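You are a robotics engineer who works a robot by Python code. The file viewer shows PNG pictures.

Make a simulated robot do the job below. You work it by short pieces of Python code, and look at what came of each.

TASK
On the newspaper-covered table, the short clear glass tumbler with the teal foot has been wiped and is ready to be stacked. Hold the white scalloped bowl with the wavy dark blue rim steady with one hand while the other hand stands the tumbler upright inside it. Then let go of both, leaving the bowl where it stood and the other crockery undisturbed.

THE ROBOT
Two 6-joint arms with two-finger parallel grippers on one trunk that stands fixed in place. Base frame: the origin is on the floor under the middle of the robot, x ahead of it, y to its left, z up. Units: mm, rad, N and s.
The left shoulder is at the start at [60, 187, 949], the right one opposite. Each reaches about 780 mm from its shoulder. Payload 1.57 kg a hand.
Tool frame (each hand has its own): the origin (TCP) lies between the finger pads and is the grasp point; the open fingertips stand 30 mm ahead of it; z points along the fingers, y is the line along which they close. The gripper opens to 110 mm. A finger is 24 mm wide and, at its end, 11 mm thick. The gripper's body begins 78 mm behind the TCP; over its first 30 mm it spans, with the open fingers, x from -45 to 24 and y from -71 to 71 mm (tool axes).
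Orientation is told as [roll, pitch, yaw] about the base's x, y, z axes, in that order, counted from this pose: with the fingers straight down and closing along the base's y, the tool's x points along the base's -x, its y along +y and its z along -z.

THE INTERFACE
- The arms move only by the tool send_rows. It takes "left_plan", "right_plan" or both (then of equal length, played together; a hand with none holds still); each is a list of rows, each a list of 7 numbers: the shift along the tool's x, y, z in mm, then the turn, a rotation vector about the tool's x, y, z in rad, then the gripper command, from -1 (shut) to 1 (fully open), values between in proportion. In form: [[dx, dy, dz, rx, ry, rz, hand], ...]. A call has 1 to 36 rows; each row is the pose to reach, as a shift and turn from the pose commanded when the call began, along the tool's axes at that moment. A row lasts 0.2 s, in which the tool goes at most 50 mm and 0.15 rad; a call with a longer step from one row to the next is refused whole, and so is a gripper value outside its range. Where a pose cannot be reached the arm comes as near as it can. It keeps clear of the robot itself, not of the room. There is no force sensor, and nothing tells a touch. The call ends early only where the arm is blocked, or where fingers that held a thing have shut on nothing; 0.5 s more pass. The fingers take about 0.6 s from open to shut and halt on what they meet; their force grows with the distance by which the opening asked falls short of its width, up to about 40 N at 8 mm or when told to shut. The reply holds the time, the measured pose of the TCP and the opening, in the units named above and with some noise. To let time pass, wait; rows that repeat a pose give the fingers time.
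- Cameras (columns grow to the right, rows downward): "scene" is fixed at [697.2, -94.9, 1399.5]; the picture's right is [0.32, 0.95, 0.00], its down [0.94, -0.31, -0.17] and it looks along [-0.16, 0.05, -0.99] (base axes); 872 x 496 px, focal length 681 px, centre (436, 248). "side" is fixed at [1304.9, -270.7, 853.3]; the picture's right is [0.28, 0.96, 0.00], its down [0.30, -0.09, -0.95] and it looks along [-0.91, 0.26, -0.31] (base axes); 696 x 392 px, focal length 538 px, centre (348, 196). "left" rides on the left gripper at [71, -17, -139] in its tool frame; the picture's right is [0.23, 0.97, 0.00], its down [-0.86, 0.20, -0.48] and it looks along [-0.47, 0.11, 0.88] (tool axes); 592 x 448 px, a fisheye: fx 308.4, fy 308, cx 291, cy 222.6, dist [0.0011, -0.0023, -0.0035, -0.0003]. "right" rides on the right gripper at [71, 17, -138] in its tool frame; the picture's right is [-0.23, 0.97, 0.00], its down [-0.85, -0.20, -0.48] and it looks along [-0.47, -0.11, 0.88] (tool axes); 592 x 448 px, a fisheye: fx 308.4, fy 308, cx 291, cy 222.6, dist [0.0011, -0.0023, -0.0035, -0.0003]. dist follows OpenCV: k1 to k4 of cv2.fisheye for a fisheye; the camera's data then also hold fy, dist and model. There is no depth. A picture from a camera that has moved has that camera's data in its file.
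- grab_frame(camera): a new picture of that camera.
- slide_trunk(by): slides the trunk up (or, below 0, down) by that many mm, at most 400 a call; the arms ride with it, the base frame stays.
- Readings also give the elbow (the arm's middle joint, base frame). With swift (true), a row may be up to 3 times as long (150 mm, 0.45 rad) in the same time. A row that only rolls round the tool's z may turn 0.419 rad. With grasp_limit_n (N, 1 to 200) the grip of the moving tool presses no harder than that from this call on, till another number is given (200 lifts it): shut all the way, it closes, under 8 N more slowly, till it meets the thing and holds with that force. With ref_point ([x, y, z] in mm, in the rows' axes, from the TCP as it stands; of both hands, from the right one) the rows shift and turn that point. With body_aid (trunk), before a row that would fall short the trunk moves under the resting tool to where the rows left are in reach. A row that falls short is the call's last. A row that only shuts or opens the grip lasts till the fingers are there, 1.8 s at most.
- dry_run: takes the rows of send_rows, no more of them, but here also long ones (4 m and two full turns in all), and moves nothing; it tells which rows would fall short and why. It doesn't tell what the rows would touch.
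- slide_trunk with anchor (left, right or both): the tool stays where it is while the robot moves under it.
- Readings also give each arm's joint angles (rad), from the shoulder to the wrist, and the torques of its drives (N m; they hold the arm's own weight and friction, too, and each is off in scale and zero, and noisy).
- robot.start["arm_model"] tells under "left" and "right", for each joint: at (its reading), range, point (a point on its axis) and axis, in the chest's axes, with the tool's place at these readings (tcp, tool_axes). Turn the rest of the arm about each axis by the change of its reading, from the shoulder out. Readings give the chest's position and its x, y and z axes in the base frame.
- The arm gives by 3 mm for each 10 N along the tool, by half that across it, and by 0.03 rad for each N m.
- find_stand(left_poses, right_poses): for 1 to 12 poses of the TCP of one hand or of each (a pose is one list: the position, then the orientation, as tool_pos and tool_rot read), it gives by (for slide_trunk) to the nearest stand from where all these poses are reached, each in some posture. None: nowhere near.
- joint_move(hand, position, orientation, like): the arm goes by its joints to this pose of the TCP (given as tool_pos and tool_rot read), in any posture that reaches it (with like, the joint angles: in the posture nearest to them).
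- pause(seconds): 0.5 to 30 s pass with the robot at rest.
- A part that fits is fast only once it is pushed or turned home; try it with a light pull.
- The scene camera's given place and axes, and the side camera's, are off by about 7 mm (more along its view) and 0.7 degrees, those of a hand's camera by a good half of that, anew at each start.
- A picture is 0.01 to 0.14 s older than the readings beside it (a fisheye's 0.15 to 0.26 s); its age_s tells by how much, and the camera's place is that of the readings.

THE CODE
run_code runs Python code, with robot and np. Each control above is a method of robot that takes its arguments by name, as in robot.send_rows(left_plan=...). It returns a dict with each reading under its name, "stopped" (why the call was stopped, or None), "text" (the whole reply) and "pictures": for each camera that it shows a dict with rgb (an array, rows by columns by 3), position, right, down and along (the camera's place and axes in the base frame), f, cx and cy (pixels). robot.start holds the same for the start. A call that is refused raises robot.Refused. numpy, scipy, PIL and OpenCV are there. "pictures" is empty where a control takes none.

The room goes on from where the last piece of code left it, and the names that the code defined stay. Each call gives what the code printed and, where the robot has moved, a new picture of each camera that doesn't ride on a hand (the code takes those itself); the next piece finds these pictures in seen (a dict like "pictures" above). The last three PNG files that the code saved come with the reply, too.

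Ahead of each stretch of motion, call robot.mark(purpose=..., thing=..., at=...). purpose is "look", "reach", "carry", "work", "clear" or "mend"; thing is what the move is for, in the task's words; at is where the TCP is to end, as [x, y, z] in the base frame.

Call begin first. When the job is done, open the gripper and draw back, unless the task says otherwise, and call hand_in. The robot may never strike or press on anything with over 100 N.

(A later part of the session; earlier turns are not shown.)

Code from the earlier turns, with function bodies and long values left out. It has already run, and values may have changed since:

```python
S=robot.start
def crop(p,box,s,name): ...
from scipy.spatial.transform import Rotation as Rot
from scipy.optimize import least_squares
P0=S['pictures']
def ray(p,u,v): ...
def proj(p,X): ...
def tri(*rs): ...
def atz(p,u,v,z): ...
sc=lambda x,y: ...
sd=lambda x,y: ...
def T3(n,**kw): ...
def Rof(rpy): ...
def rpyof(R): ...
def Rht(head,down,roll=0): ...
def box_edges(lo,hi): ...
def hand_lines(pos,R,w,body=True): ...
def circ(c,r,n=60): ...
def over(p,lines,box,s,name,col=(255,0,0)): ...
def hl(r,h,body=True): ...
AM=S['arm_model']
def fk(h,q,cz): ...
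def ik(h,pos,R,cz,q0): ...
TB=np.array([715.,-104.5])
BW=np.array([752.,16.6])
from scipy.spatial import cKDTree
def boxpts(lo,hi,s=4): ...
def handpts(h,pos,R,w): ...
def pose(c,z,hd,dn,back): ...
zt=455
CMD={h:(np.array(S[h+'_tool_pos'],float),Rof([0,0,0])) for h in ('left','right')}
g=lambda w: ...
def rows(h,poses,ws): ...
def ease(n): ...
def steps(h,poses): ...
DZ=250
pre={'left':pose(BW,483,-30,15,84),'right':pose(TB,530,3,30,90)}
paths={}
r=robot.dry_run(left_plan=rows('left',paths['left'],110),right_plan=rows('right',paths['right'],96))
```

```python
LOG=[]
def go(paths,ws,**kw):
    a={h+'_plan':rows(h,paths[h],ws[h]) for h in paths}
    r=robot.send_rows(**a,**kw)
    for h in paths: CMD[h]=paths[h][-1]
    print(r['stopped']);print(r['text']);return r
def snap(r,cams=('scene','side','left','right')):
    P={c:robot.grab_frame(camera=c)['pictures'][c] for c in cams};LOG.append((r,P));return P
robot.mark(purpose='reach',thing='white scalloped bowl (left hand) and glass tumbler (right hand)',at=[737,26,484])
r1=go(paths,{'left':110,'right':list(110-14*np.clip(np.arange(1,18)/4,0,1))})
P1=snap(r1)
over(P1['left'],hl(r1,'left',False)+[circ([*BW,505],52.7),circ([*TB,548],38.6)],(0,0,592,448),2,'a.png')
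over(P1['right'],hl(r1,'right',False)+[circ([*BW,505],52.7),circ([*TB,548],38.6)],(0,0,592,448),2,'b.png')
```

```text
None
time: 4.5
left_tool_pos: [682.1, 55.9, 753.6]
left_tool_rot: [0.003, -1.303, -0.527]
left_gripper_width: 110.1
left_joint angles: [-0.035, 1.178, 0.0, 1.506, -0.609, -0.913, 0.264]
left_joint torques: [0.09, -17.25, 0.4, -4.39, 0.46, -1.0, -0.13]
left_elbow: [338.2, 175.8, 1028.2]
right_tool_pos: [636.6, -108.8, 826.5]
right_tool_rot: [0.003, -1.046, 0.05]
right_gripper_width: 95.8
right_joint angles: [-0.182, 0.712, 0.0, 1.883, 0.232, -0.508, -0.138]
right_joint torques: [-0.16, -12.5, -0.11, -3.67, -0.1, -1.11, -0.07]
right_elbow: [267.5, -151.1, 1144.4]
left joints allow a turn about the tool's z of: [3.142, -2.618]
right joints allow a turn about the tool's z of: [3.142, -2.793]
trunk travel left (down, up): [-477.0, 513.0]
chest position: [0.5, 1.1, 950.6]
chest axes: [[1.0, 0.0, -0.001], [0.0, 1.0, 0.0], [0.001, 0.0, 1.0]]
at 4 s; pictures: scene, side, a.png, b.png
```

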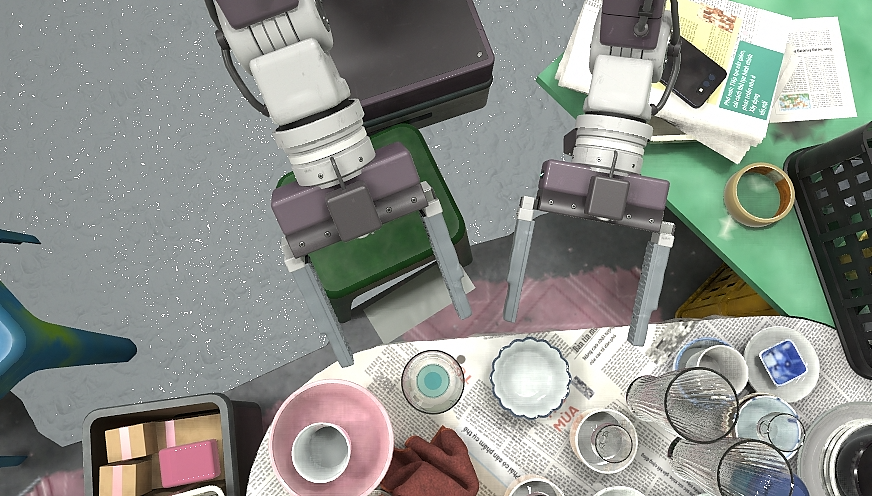

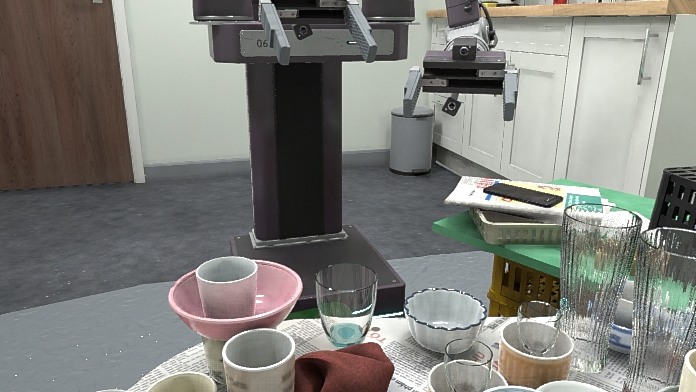

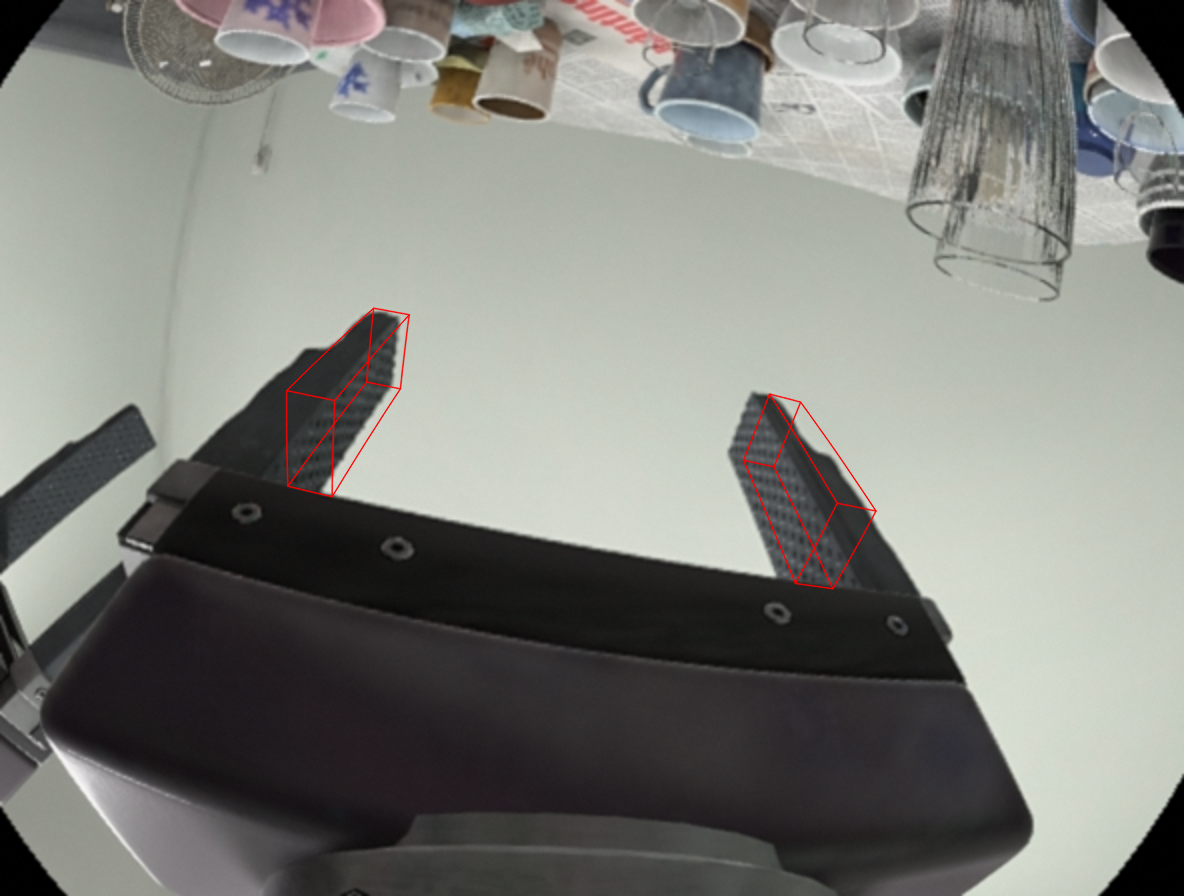

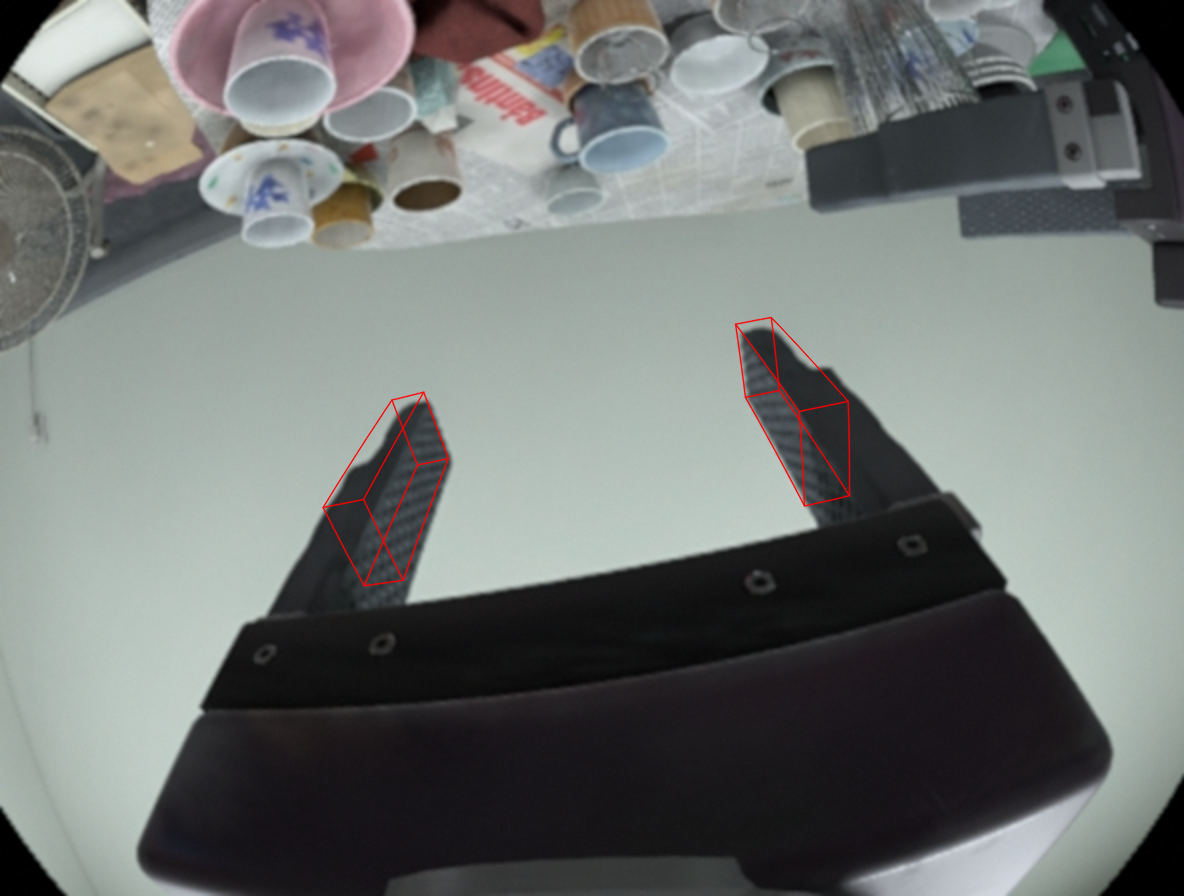

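```python
L=hl(r1,'left',False)+hl(r1,'right',False)
over(P1['scene'],L,(300,240,680,400),4,'a.png')
over(P1['side'],L,(240,0,540,140),5,'b.png')
crop(P1['scene'],(520,0,760,240),4,'c.png')
```

```text
at 4 s; pictures: a.png, b.png, c.png
```

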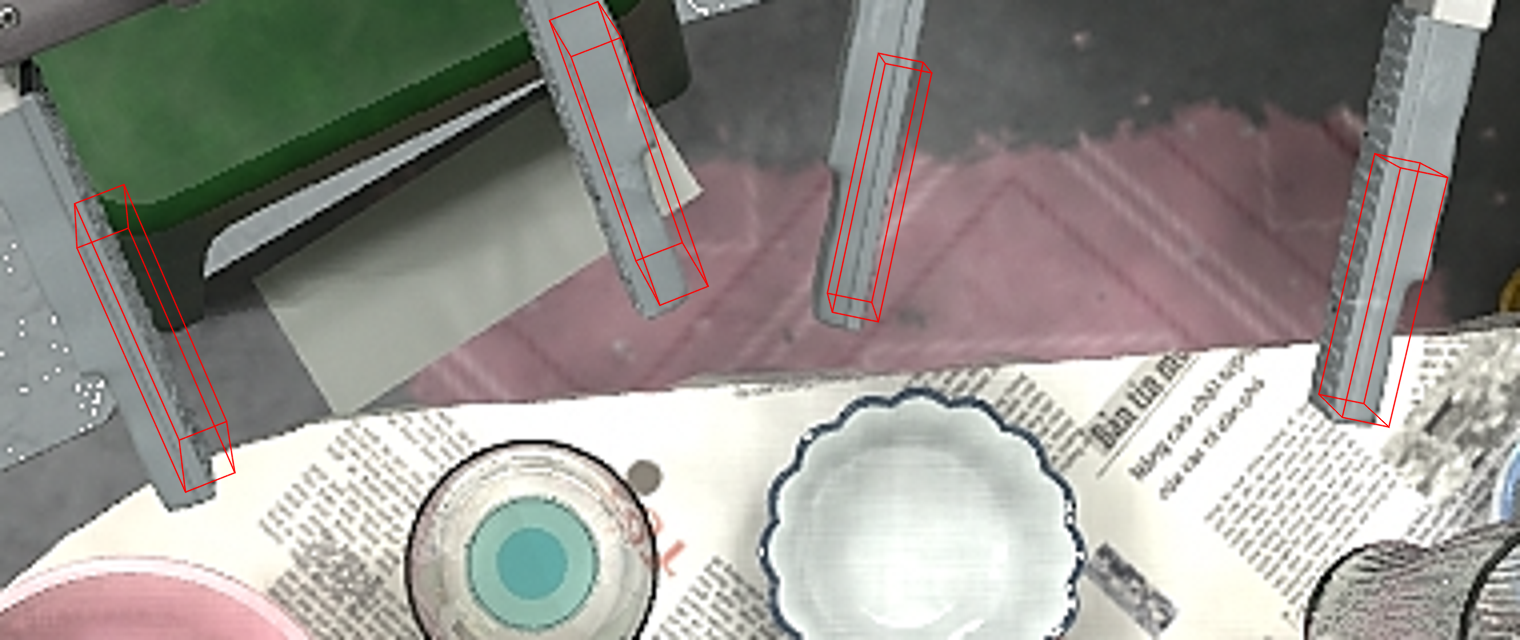

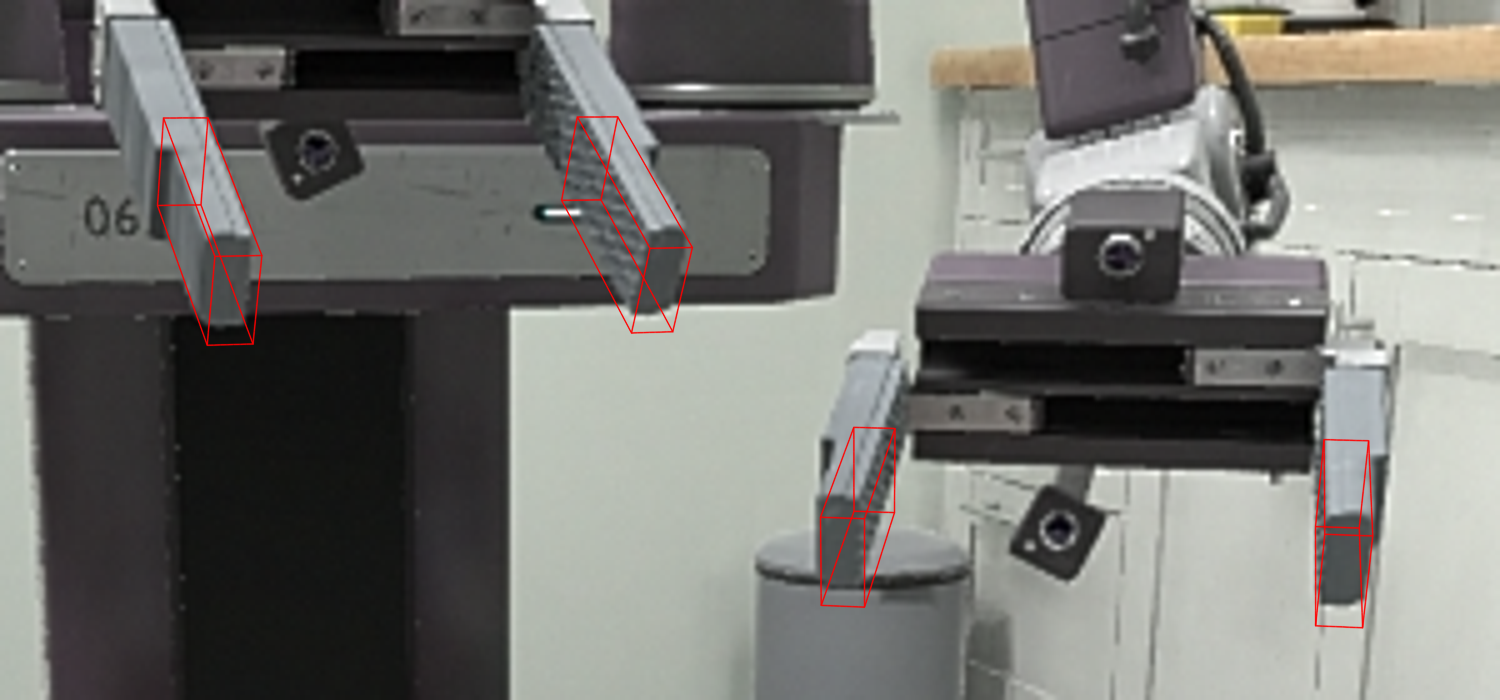

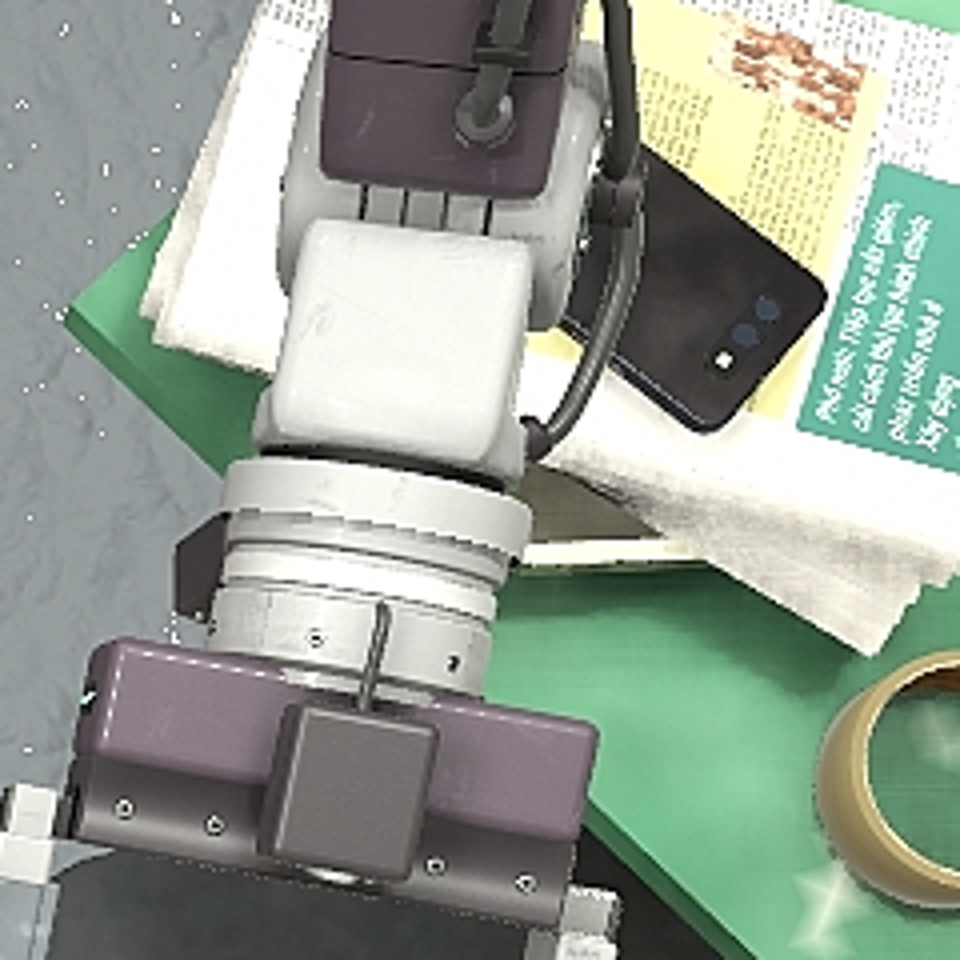

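```python
def tp(r,h,v,s=0):
    v=np.array(v,float);v[1]+=s*(r[h+'_gripper_width']/2+5.5)
    return np.array(r[h+'_tool_pos'])+Rof(r[h+'_tool_rot'])@v
px=lambda o,s,x,y:np.array([o[0]+x/s-.5,o[1]+y/s-.5])
OBS=[]
for h,s,x,y in [('right',-1,192,504),('right',1,667,313),('left',-1,841,326),('left',1,1353,424)]: OBS.append(('scene',tp(r1,h,[-11,0,30],s),px((300,240),4,x,y)))
for h,s,x,y in [('right',-1,229,281),('right',1,662,274),('left',-1,843,542),('left',1,1346,560)]: OBS.append(('side',tp(r1,h,[0,0,30],s),px((240,0),5,x,y)))
for h,s,x,y in [('right',-1,635,750),('right',1,1128,589)]: OBS.append(('scene',tp(S,h,[-11,0,30],s),px((0,0),4,x,y)))
OBS.append(('scene',tp(S,'left',[-11,0,30],-1),px((520,0),3,162,289)))
for h,s,x,y in [('right',-1,136,261),('right',1,421,257),('left',-1,1064,357),('left',1,1283,348)]: OBS.append(('side',tp(S,h,[0,0,30],s),px((140,0),3.5,x,y)))
TIES={'trim':(sc(211,287),sd(226,190)),'tfoot':(sc(212,284),sd(226,414)),'brim':(sc(602,273),sd(623,314)),'dot':(sc(324,196),sd(343,396)),'pink':((332,440),(235.5,290)),'green':((536,79),(433,223)),'tall':((701,405),(602,215))}
def corr(p,x):
    q=dict(p);R=Rot.from_rotvec(x[3:]).as_matrix();q['position']=p['position']+x[:3]
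    for k in('right','down','along'):q[k]=R@p[k]
    return q
def fit():
    def f(x):
        C={'scene':corr(P0['scene'],x[:6]),'side':corr(P0['side'],x[6:])}
        e=[(proj(C[c],X)[0]-u)/0.8 for c,X,u in OBS]
        for a,b in TIES.values():
            X,_=tri(ray(C['scene'],*a),ray(C['side'],*b));e+=[(proj(C['scene'],X)[0]-a),(proj(C['side'],X)[0]-b)]
        return np.r_[np.concatenate(e),x/np.tile([5,5,5,.008,.008,.008],2)]
    s=least_squares(f,np.zeros(12),x_scale=np.tile([5,5,5,.008,.008,.008],2));print(s.x*np.tile([1,1,1,57.3,57.3,57.3],2));print(s.fun)
    return {'scene':s.x[:6],'side':s.x[6:]}
CX=fit()
cam=lambda P,c:corr(P[c],CX[c])
for n,(a,b) in TIES.items(): print(n,tri(ray(cam(P0,'scene'),*a),ray(cam(P0,'side'),*b))[0])
print('news corner',tri(ray(cam(P0,'scene'),558,85),ray(cam(P0,'side'),444,202)))
print('tray corner',tri(ray(cam(P0,'scene'),606,139),ray(cam(P0,'side'),487,222)))
```

```text
[ 1.83  0.39  0.87  0.33  0.47 -1.01 -3.13  1.13 -3.62  0.07 -0.15 -0.02]
[ 1.44  0.31 -0.15 -0.85 -0.56  1.34 -1.25  0.67  0.07 -0.65 -0.54 -1.07 -0.35  0.57  0.03  0.92  1.03 -0.04 -1.12 -0.09  0.75 -1.53  0.56  0.82
 -0.22 -0.25 -0.14 -0.11  0.46 -0.25  0.15  0.05 -0.09 -0.    0.12  0.05 -0.07 -0.    0.3   0.08 -0.27  0.01  0.01  0.06  0.04 -0.   -0.97  0.27
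  1.1   0.09  0.51  0.08 -0.31  0.02 -0.01  0.05  0.02 -0.01  0.37  0.08  0.17  0.72  1.03 -2.21 -0.63  0.23 -0.72  0.16 -0.33 -0.04]
trim [ 709.66 -100.46  541.16]
tfoot [ 709.82 -100.41  460.02]
brim [748.25  20.77 499.09]
dot [694.64 -54.38 449.82]
pink [ 734.61 -237.92  555.47]
green [346.59 190.48 450.2 ]
tall [829.6  167.92 640.03]
news corner (array([385.79, 196.  , 508.76]), [np.float64(2.069212837713798), np.float64(2.0692128377137466)])
tray corner (array([478.56, 236.52, 495.95]), [np.float64(0.2248726465248764), np.float64(0.22487264652498512)])
at 4 s; pictures: none, as the robot has not moved
```

```python
TB=np.array([709.7,-100.4]);BW=np.array([748.3,20.8]);zt=450
robot.mark(purpose='reach',thing='white scalloped bowl (left hand) and glass tumbler (right hand)',at=[682,57,504])
r2=robot.slide_trunk(by=-250);print(r2['text'])
P2=snap(r2)
C=[circ([*BW,499],52.7),circ([*TB,541],38.6),circ([*TB,450],20)]
over(P2['left'],hl(r2,'left',False)+C,(0,0,592,330),2.5,'a.png')
over(P2['right'],hl(r2,'right',False)+C,(0,0,592,330),2.5,'b.png')
over(cam(P2,'scene'),hl(r2,'left',False)+hl(r2,'right',False)+C,(340,260,640,440),5,'c.png')
```

```text
time: 8.2
left_tool_pos: [681.6, 56.0, 503.6]
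left_tool_rot: [0.003, -1.304, -0.529]
left_gripper_width: 110.1
left_joint angles: [-0.037, 1.175, 0.0, 1.508, -0.609, -0.911, 0.264]
left_joint torques: [0.32, -17.12, 0.71, -5.44, 0.36, -0.97, -0.14]
left_elbow: [335.3, 178.9, 778.1]
right_tool_pos: [635.5, -109.1, 575.8]
right_tool_rot: [0.004, -1.044, 0.049]
right_gripper_width: 95.8
right_joint angles: [-0.182, 0.71, 0.0, 1.881, 0.234, -0.504, -0.14]
right_joint torques: [-0.26, -11.67, -0.04, -4.06, -0.06, -1.09, -0.07]
right_elbow: [269.1, -147.9, 890.4]
trunk travel left (down, up): [-227.0, 763.0]
chest position: [1.3, 0.2, 699.2]
chest axes: [[1.0, 0.0, -0.0011], [0.0, 1.0, -0.0001], [0.0011, 0.0001, 1.0]]
at 8 s; pictures: scene, side, a.png, b.png, c.png
```

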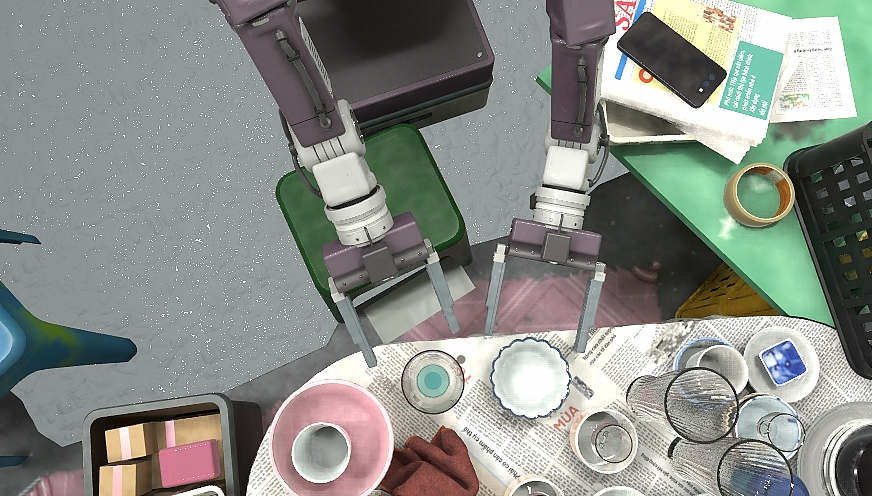

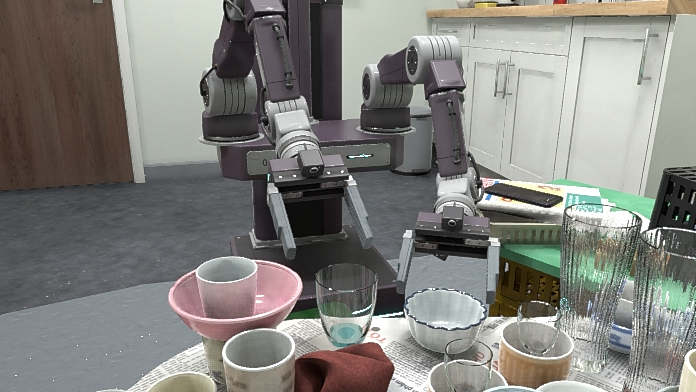

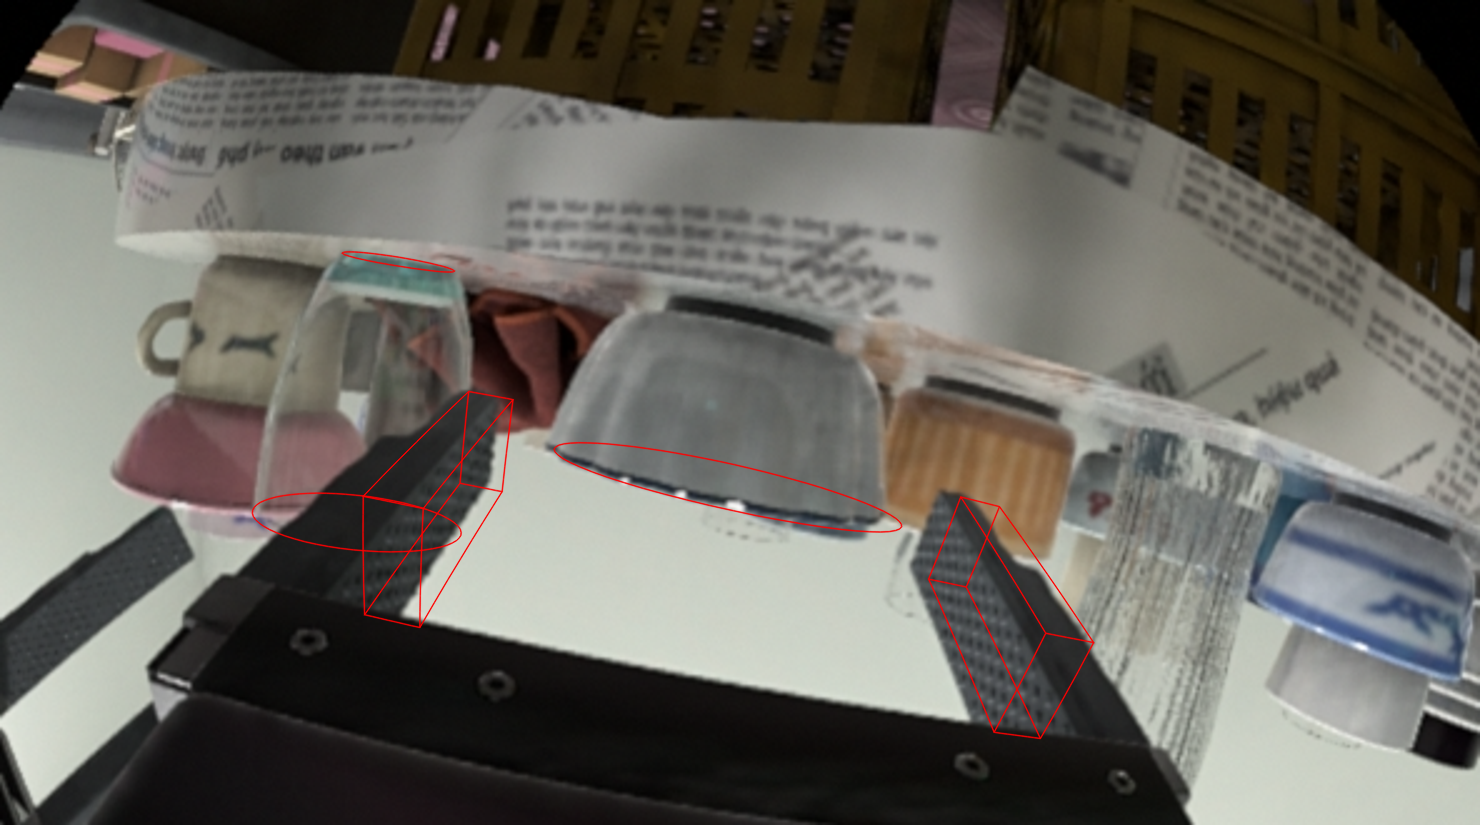

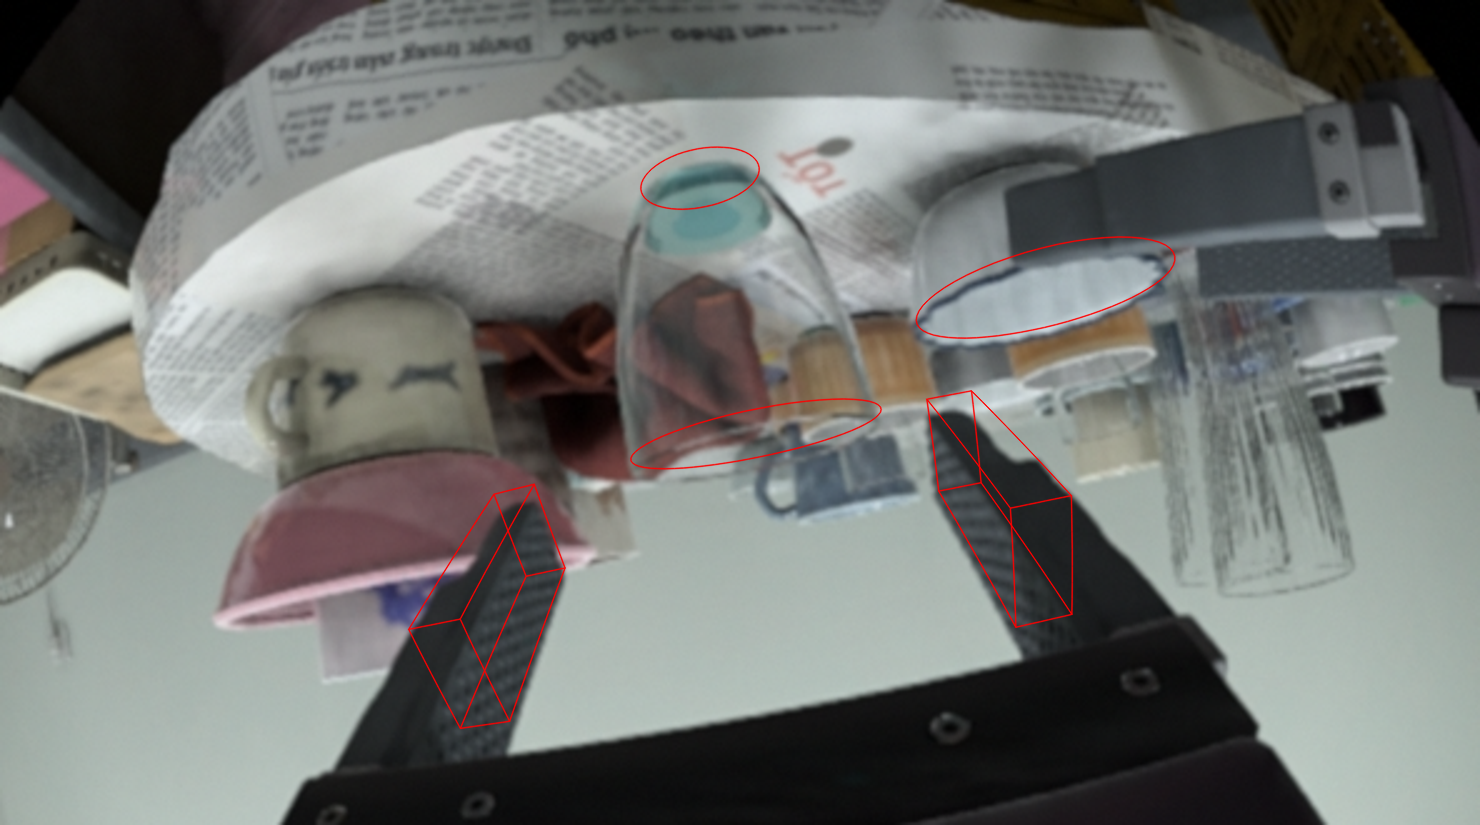

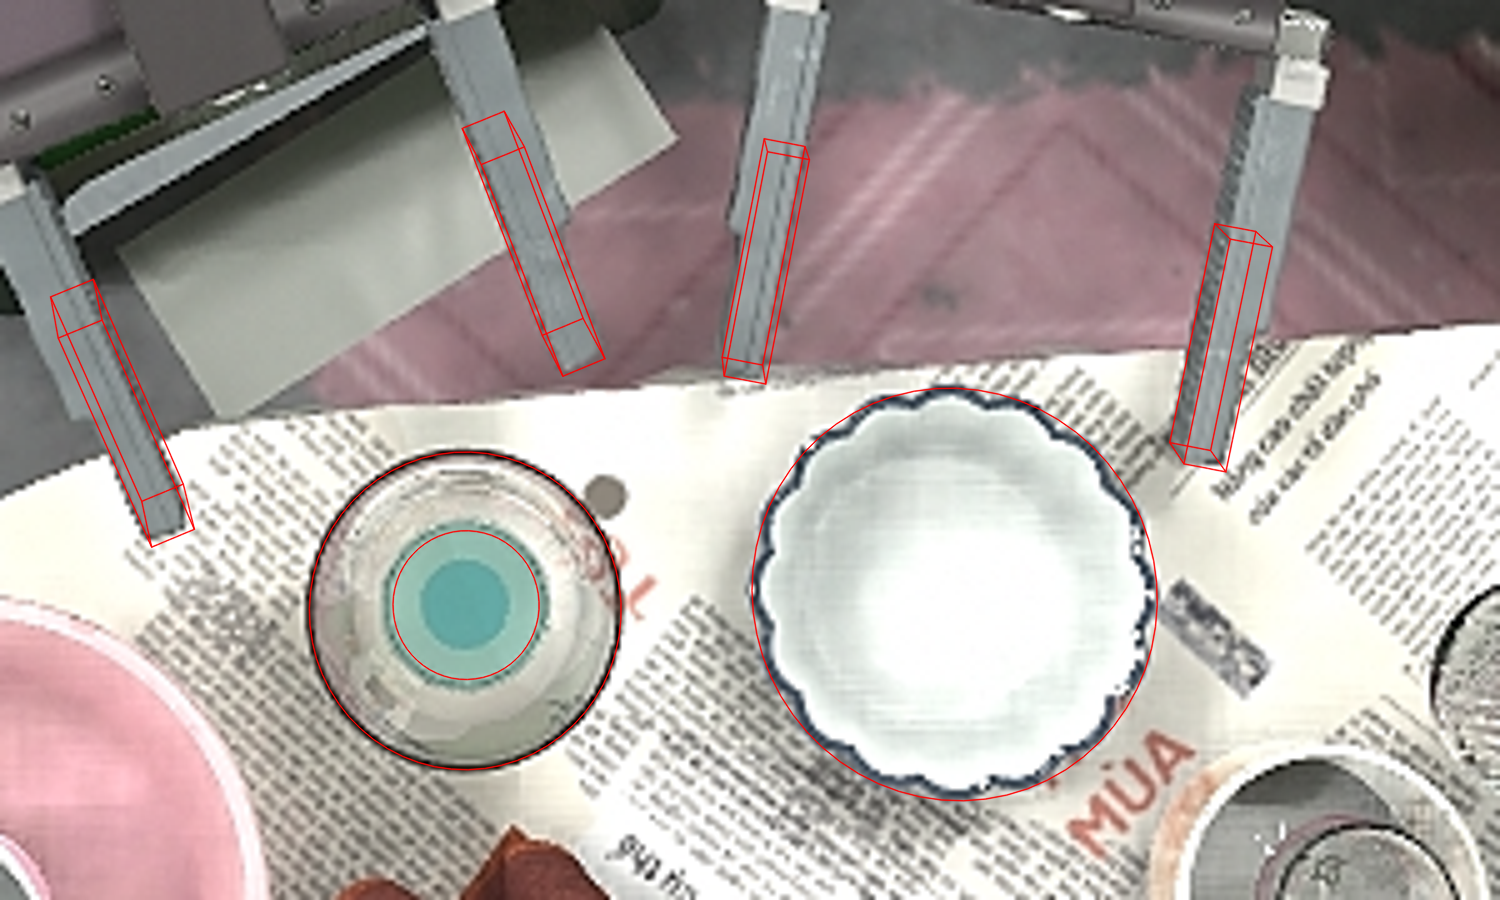

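```python
over(cam(P2,'side'),hl(r2,'left',False)+hl(r2,'right',False)+C,(260,200,520,370),5.5,'a.png')
def prof(p,c,u,v):
    o,d=ray(p,u,v);t=((c-o[:2])@d[:2])/(d[:2]@d[:2]);X=o+t*d;return np.linalg.norm(X[:2]-c),X[2]
for x,y in [(546,447),(560,412),(585,365),(612,328),(640,311),(668,308),(670,296),(836,333),(832,346),(862,365),(878,398),(884,450),(886,495),(888,523)]:
    print('bowl',np.array(prof(P2['left'],BW,*px((0,0),2.5,x,y))))
for x,y in [(645,195),(628,240),(617,300),(617,380),(628,468),(872,415),(853,330),(825,260),(790,208),(757,178)]:
    print('tumb',np.array(prof(P2['right'],TB,*px((0,0),2.5,x,y))))
crop(P2['left'],(80,80,400,240),4.5,'b.png')
crop(P2['right'],(200,30,500,210),5,'c.png')
```

```text
bowl [ 54.99 498.87]
bowl [ 52.9  488.27]
bowl [ 48.51 473.7 ]
bowl [ 43.12 461.7 ]
bowl [ 36.27 455.16]
bowl [ 28.53 452.54]
bowl [ 28.73 448.95]
bowl [ 21.04 448.86]
bowl [ 20.75 452.9 ]
bowl [ 30.52 456.38]
bowl [ 37.23 464.73]
bowl [ 42.46 479.  ]
bowl [ 46.19 491.5 ]
bowl [ 48.79 499.22]
tumb [ 18.89 452.1 ]
tumb [ 27.08 468.31]
tumb [ 33.92 489.21]
tumb [ 38.27 515.71]
tumb [ 39.79 543.4 ]
tumb [ 35.62 542.43]
tumb [ 36.06 515.34]
tumb [ 33.04 490.48]
tumb [ 26.48 469.18]
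tumb [ 18.52 454.78]
at 8 s; pictures: a.png, b.png, c.png
```

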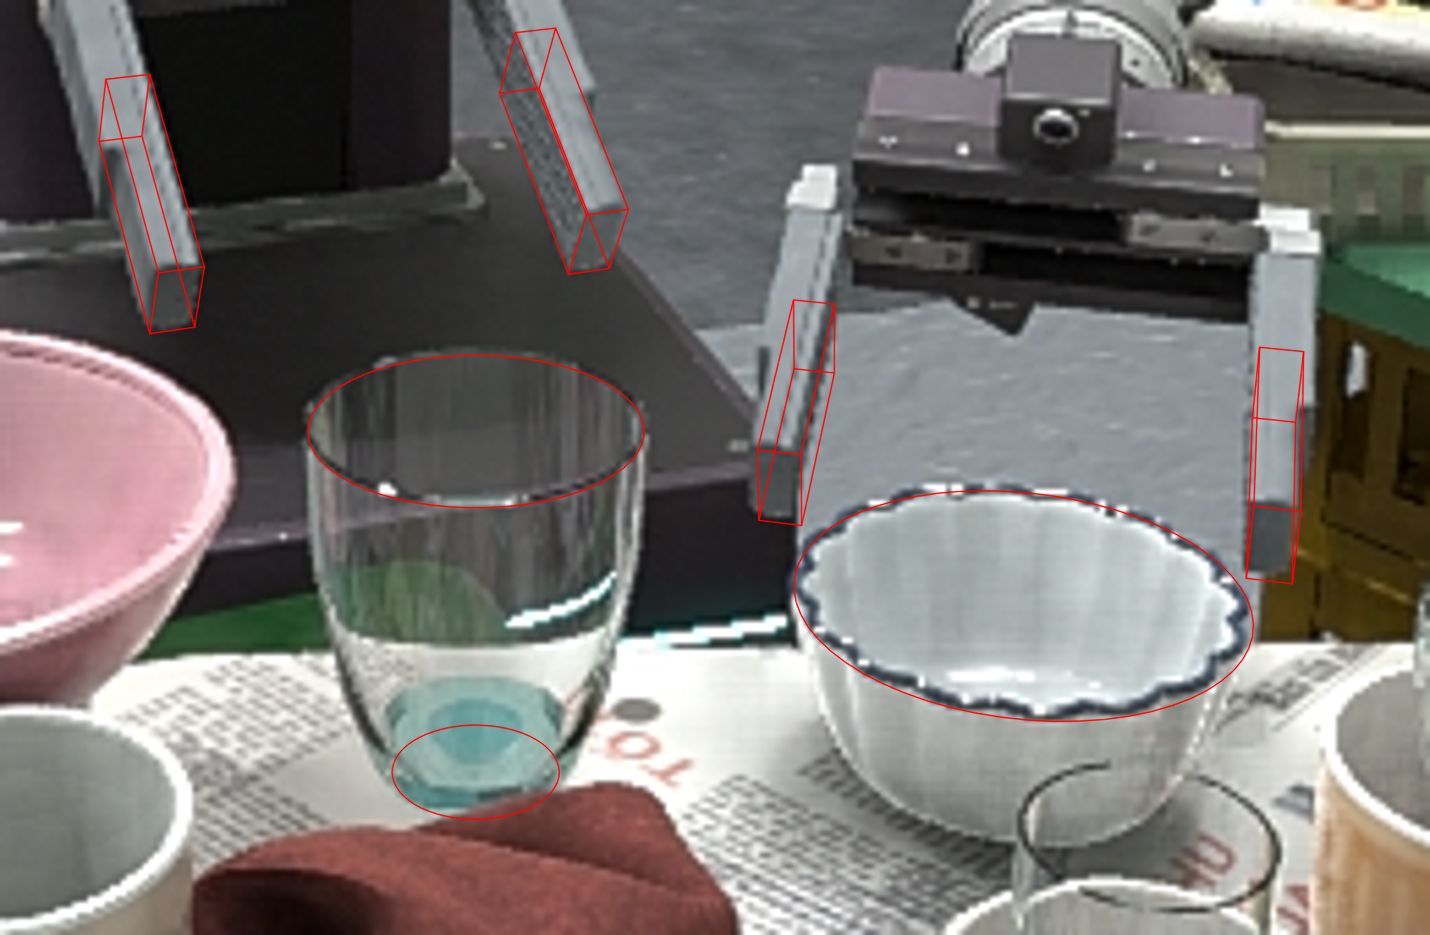

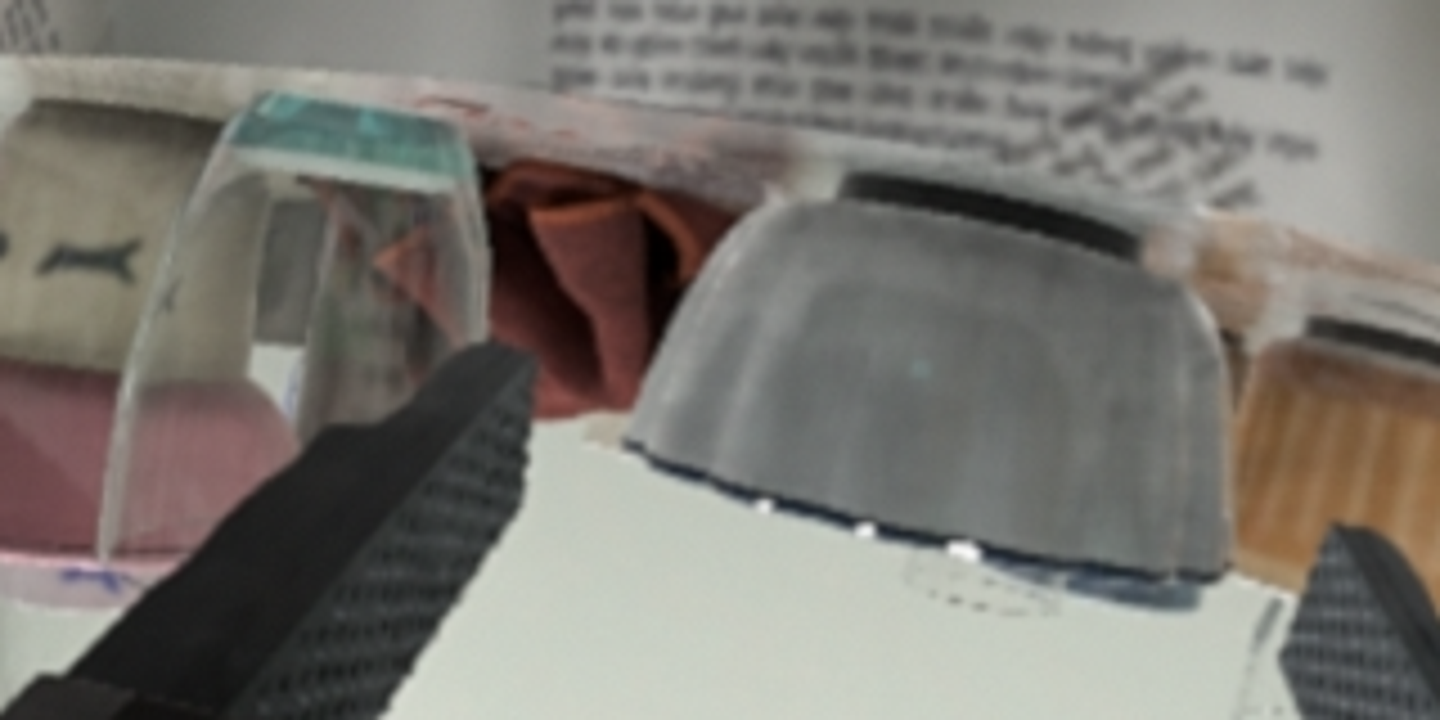

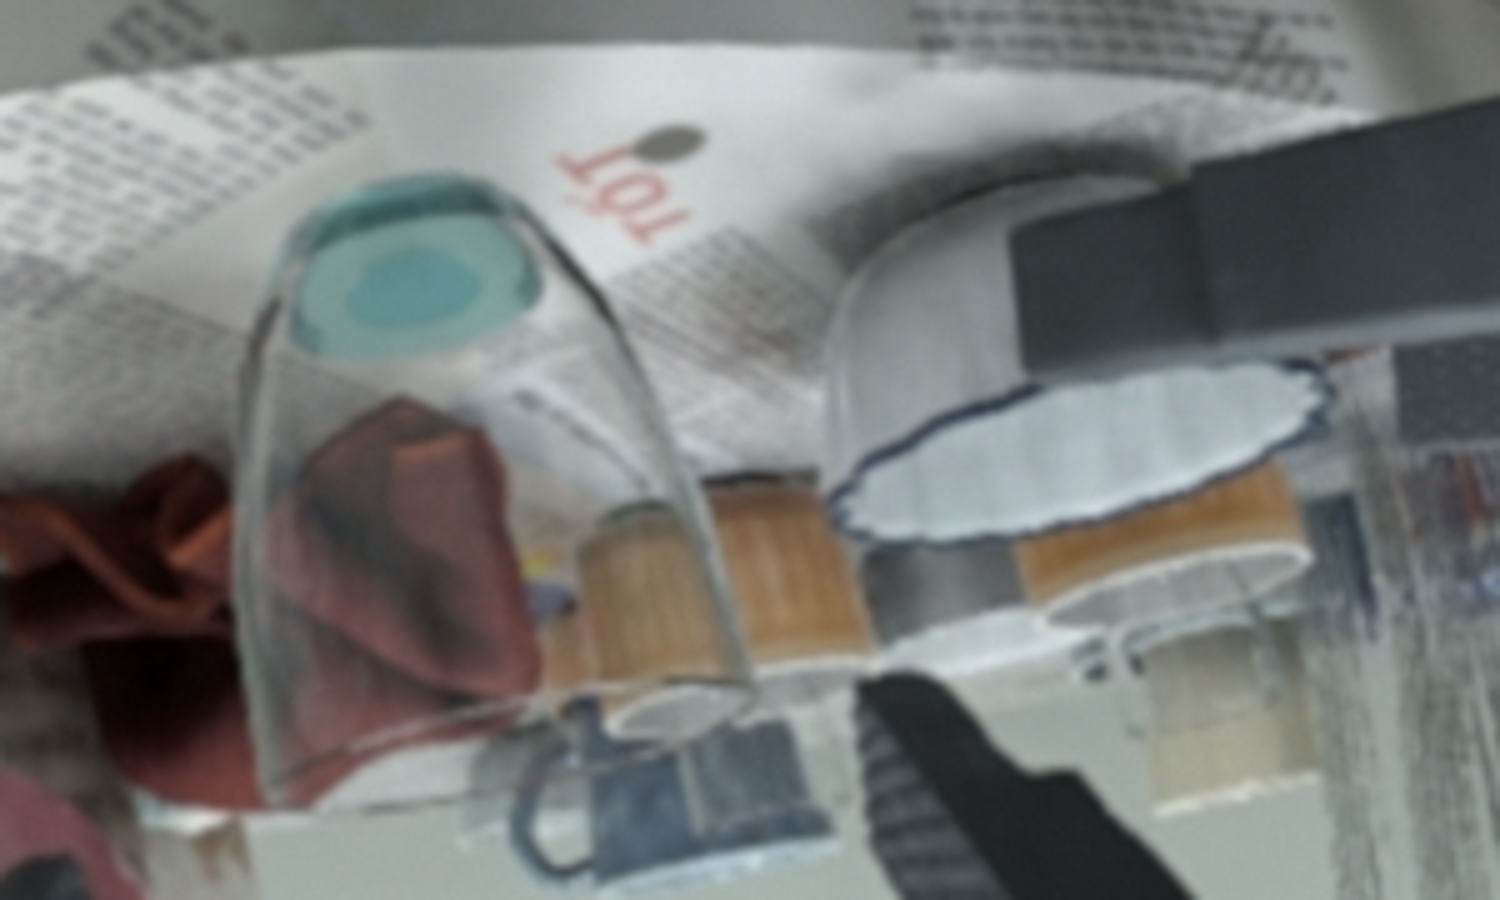

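```python
from scipy.spatial.transform import Slerp
CMD['left']=(CMD['left'][0]+[0.1,-1.2,-1.1-250],CMD['left'][1])
CMD['right']=(CMD['right'][0]+[-1.1,-0.4,1.1-250],CMD['right'][1])
def line(a,b,n,lead=None):
    sl=Slerp([0,1],Rot.from_matrix([a[1],b[1]]));out=[]
    for s in ease(n):
        s=min(1,s);p=a[0]+s*(b[0]-a[0])
        if lead is not None:p=p+np.array(lead)*4*s*(1-s)
        out.append((p,sl(s).as_matrix()))
    return out
GL=pose(BW,475.5,-33,7,16);GR=pose(TB,524.5,3,30,13)
paths={'left':line(CMD['left'],GL,9,[0,0,-3]),'right':line(CMD['right'],GR,9,[0,1.5,0])}
for p,R in paths['left']:
    d=R.T@(np.r_[BW,490]-p);print(p,d,ik('left',p,R,700,[0,1.3,0,1.0,-.6,-.8,0])[0])
d=robot.dry_run(left_plan=rows('left',paths['left'],110),right_plan=rows('right',paths['right'],96));print(d['text'])
assert 'every row' in d['text']
robot.mark(purpose='reach',thing='white scalloped bowl (left hand) and glass tumbler (right hand)',at=[float(v) for v in GL[0]])
r3=go(paths,{'left':110,'right':96})
P3=snap(r3)
crop(P3['left'],(0,0,592,330),2,'a.png')
crop(P3['right'],(0,0,592,330),2,'b.png')
over(cam(P3,'scene'),hl(r3,'left',False)+hl(r3,'right',False)+C,(340,260,640,440),5,'c.png')
```

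```text
[683.44  55.17 502.5 ] [-6.6   2.78 74.12] [-0.04  1.19  0.    1.48 -0.61 -0.91  0.27]
[688.05  52.87 499.34] [-7.52  2.78 68.42] [-0.04  1.22  0.    1.44 -0.62 -0.91  0.28]
[695.12  49.34 494.84] [-8.85  2.67 59.84] [-0.04  1.26  0.    1.38 -0.62 -0.91  0.29]
[703.79  45.01 489.91] [-10.35   2.38  49.54] [-0.05  1.31  0.    1.29 -0.64 -0.91  0.31]
[713.02  40.41 485.36] [-11.78   1.89  38.84] [-0.05  1.37  0.    1.2  -0.65 -0.91  0.34]
[721.69  36.08 481.75] [-12.95   1.27  28.99] [-0.05  1.43  0.    1.1  -0.67 -0.9   0.37]
[728.76  32.55 479.27] [-13.77   0.64  21.09] [-0.06  1.48  0.    1.01 -0.68 -0.88  0.4 ]
[733.38  30.25 477.89] [-14.24   0.17  15.99] [-0.06  1.51  0.    0.94 -0.7  -0.87  0.42]
[734.98  29.45 477.45] [-14.39  -0.    14.23] [-0.06  1.53  0.    0.92 -0.7  -0.87  0.43]
every row is in reach
None
time: 10.4
left_tool_pos: [733.8, 27.8, 477.6]
left_tool_rot: [0.006, -1.448, -0.579]
left_gripper_width: 110.1
left_joint angles: [-0.059, 1.52, 0.0, 0.941, -0.689, -0.88, 0.414]
left_joint torques: [0.34, -19.71, 0.19, -5.51, 0.63, -0.93, -0.12]
left_elbow: [347.3, 171.8, 677.7]
right_tool_pos: [700.3, -102.0, 530.5]
right_tool_rot: [0.004, -1.044, 0.049]
right_gripper_width: 95.8
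right_joint angles: [-0.173, 0.977, 0.0, 1.51, 0.269, -0.401, -0.187]
right_joint torques: [-0.23, -13.71, -0.06, -4.42, 0.0, -0.98, -0.12]
right_elbow: [309.9, -141.4, 829.4]
left joints allow a turn about the tool's z of: [3.316, -2.443]
right joints allow a turn about the tool's z of: [3.142, -2.793]
trunk travel left (down, up): [-227.0, 763.0]
chest position: [1.5, 0.2, 699.1]
chest axes: [[1.0, 0.0, -0.0013], [0.0, 1.0, 0.0], [0.0013, 0.0, 1.0]]
at 10 s; pictures: scene, side, a.png, b.png, c.png
```

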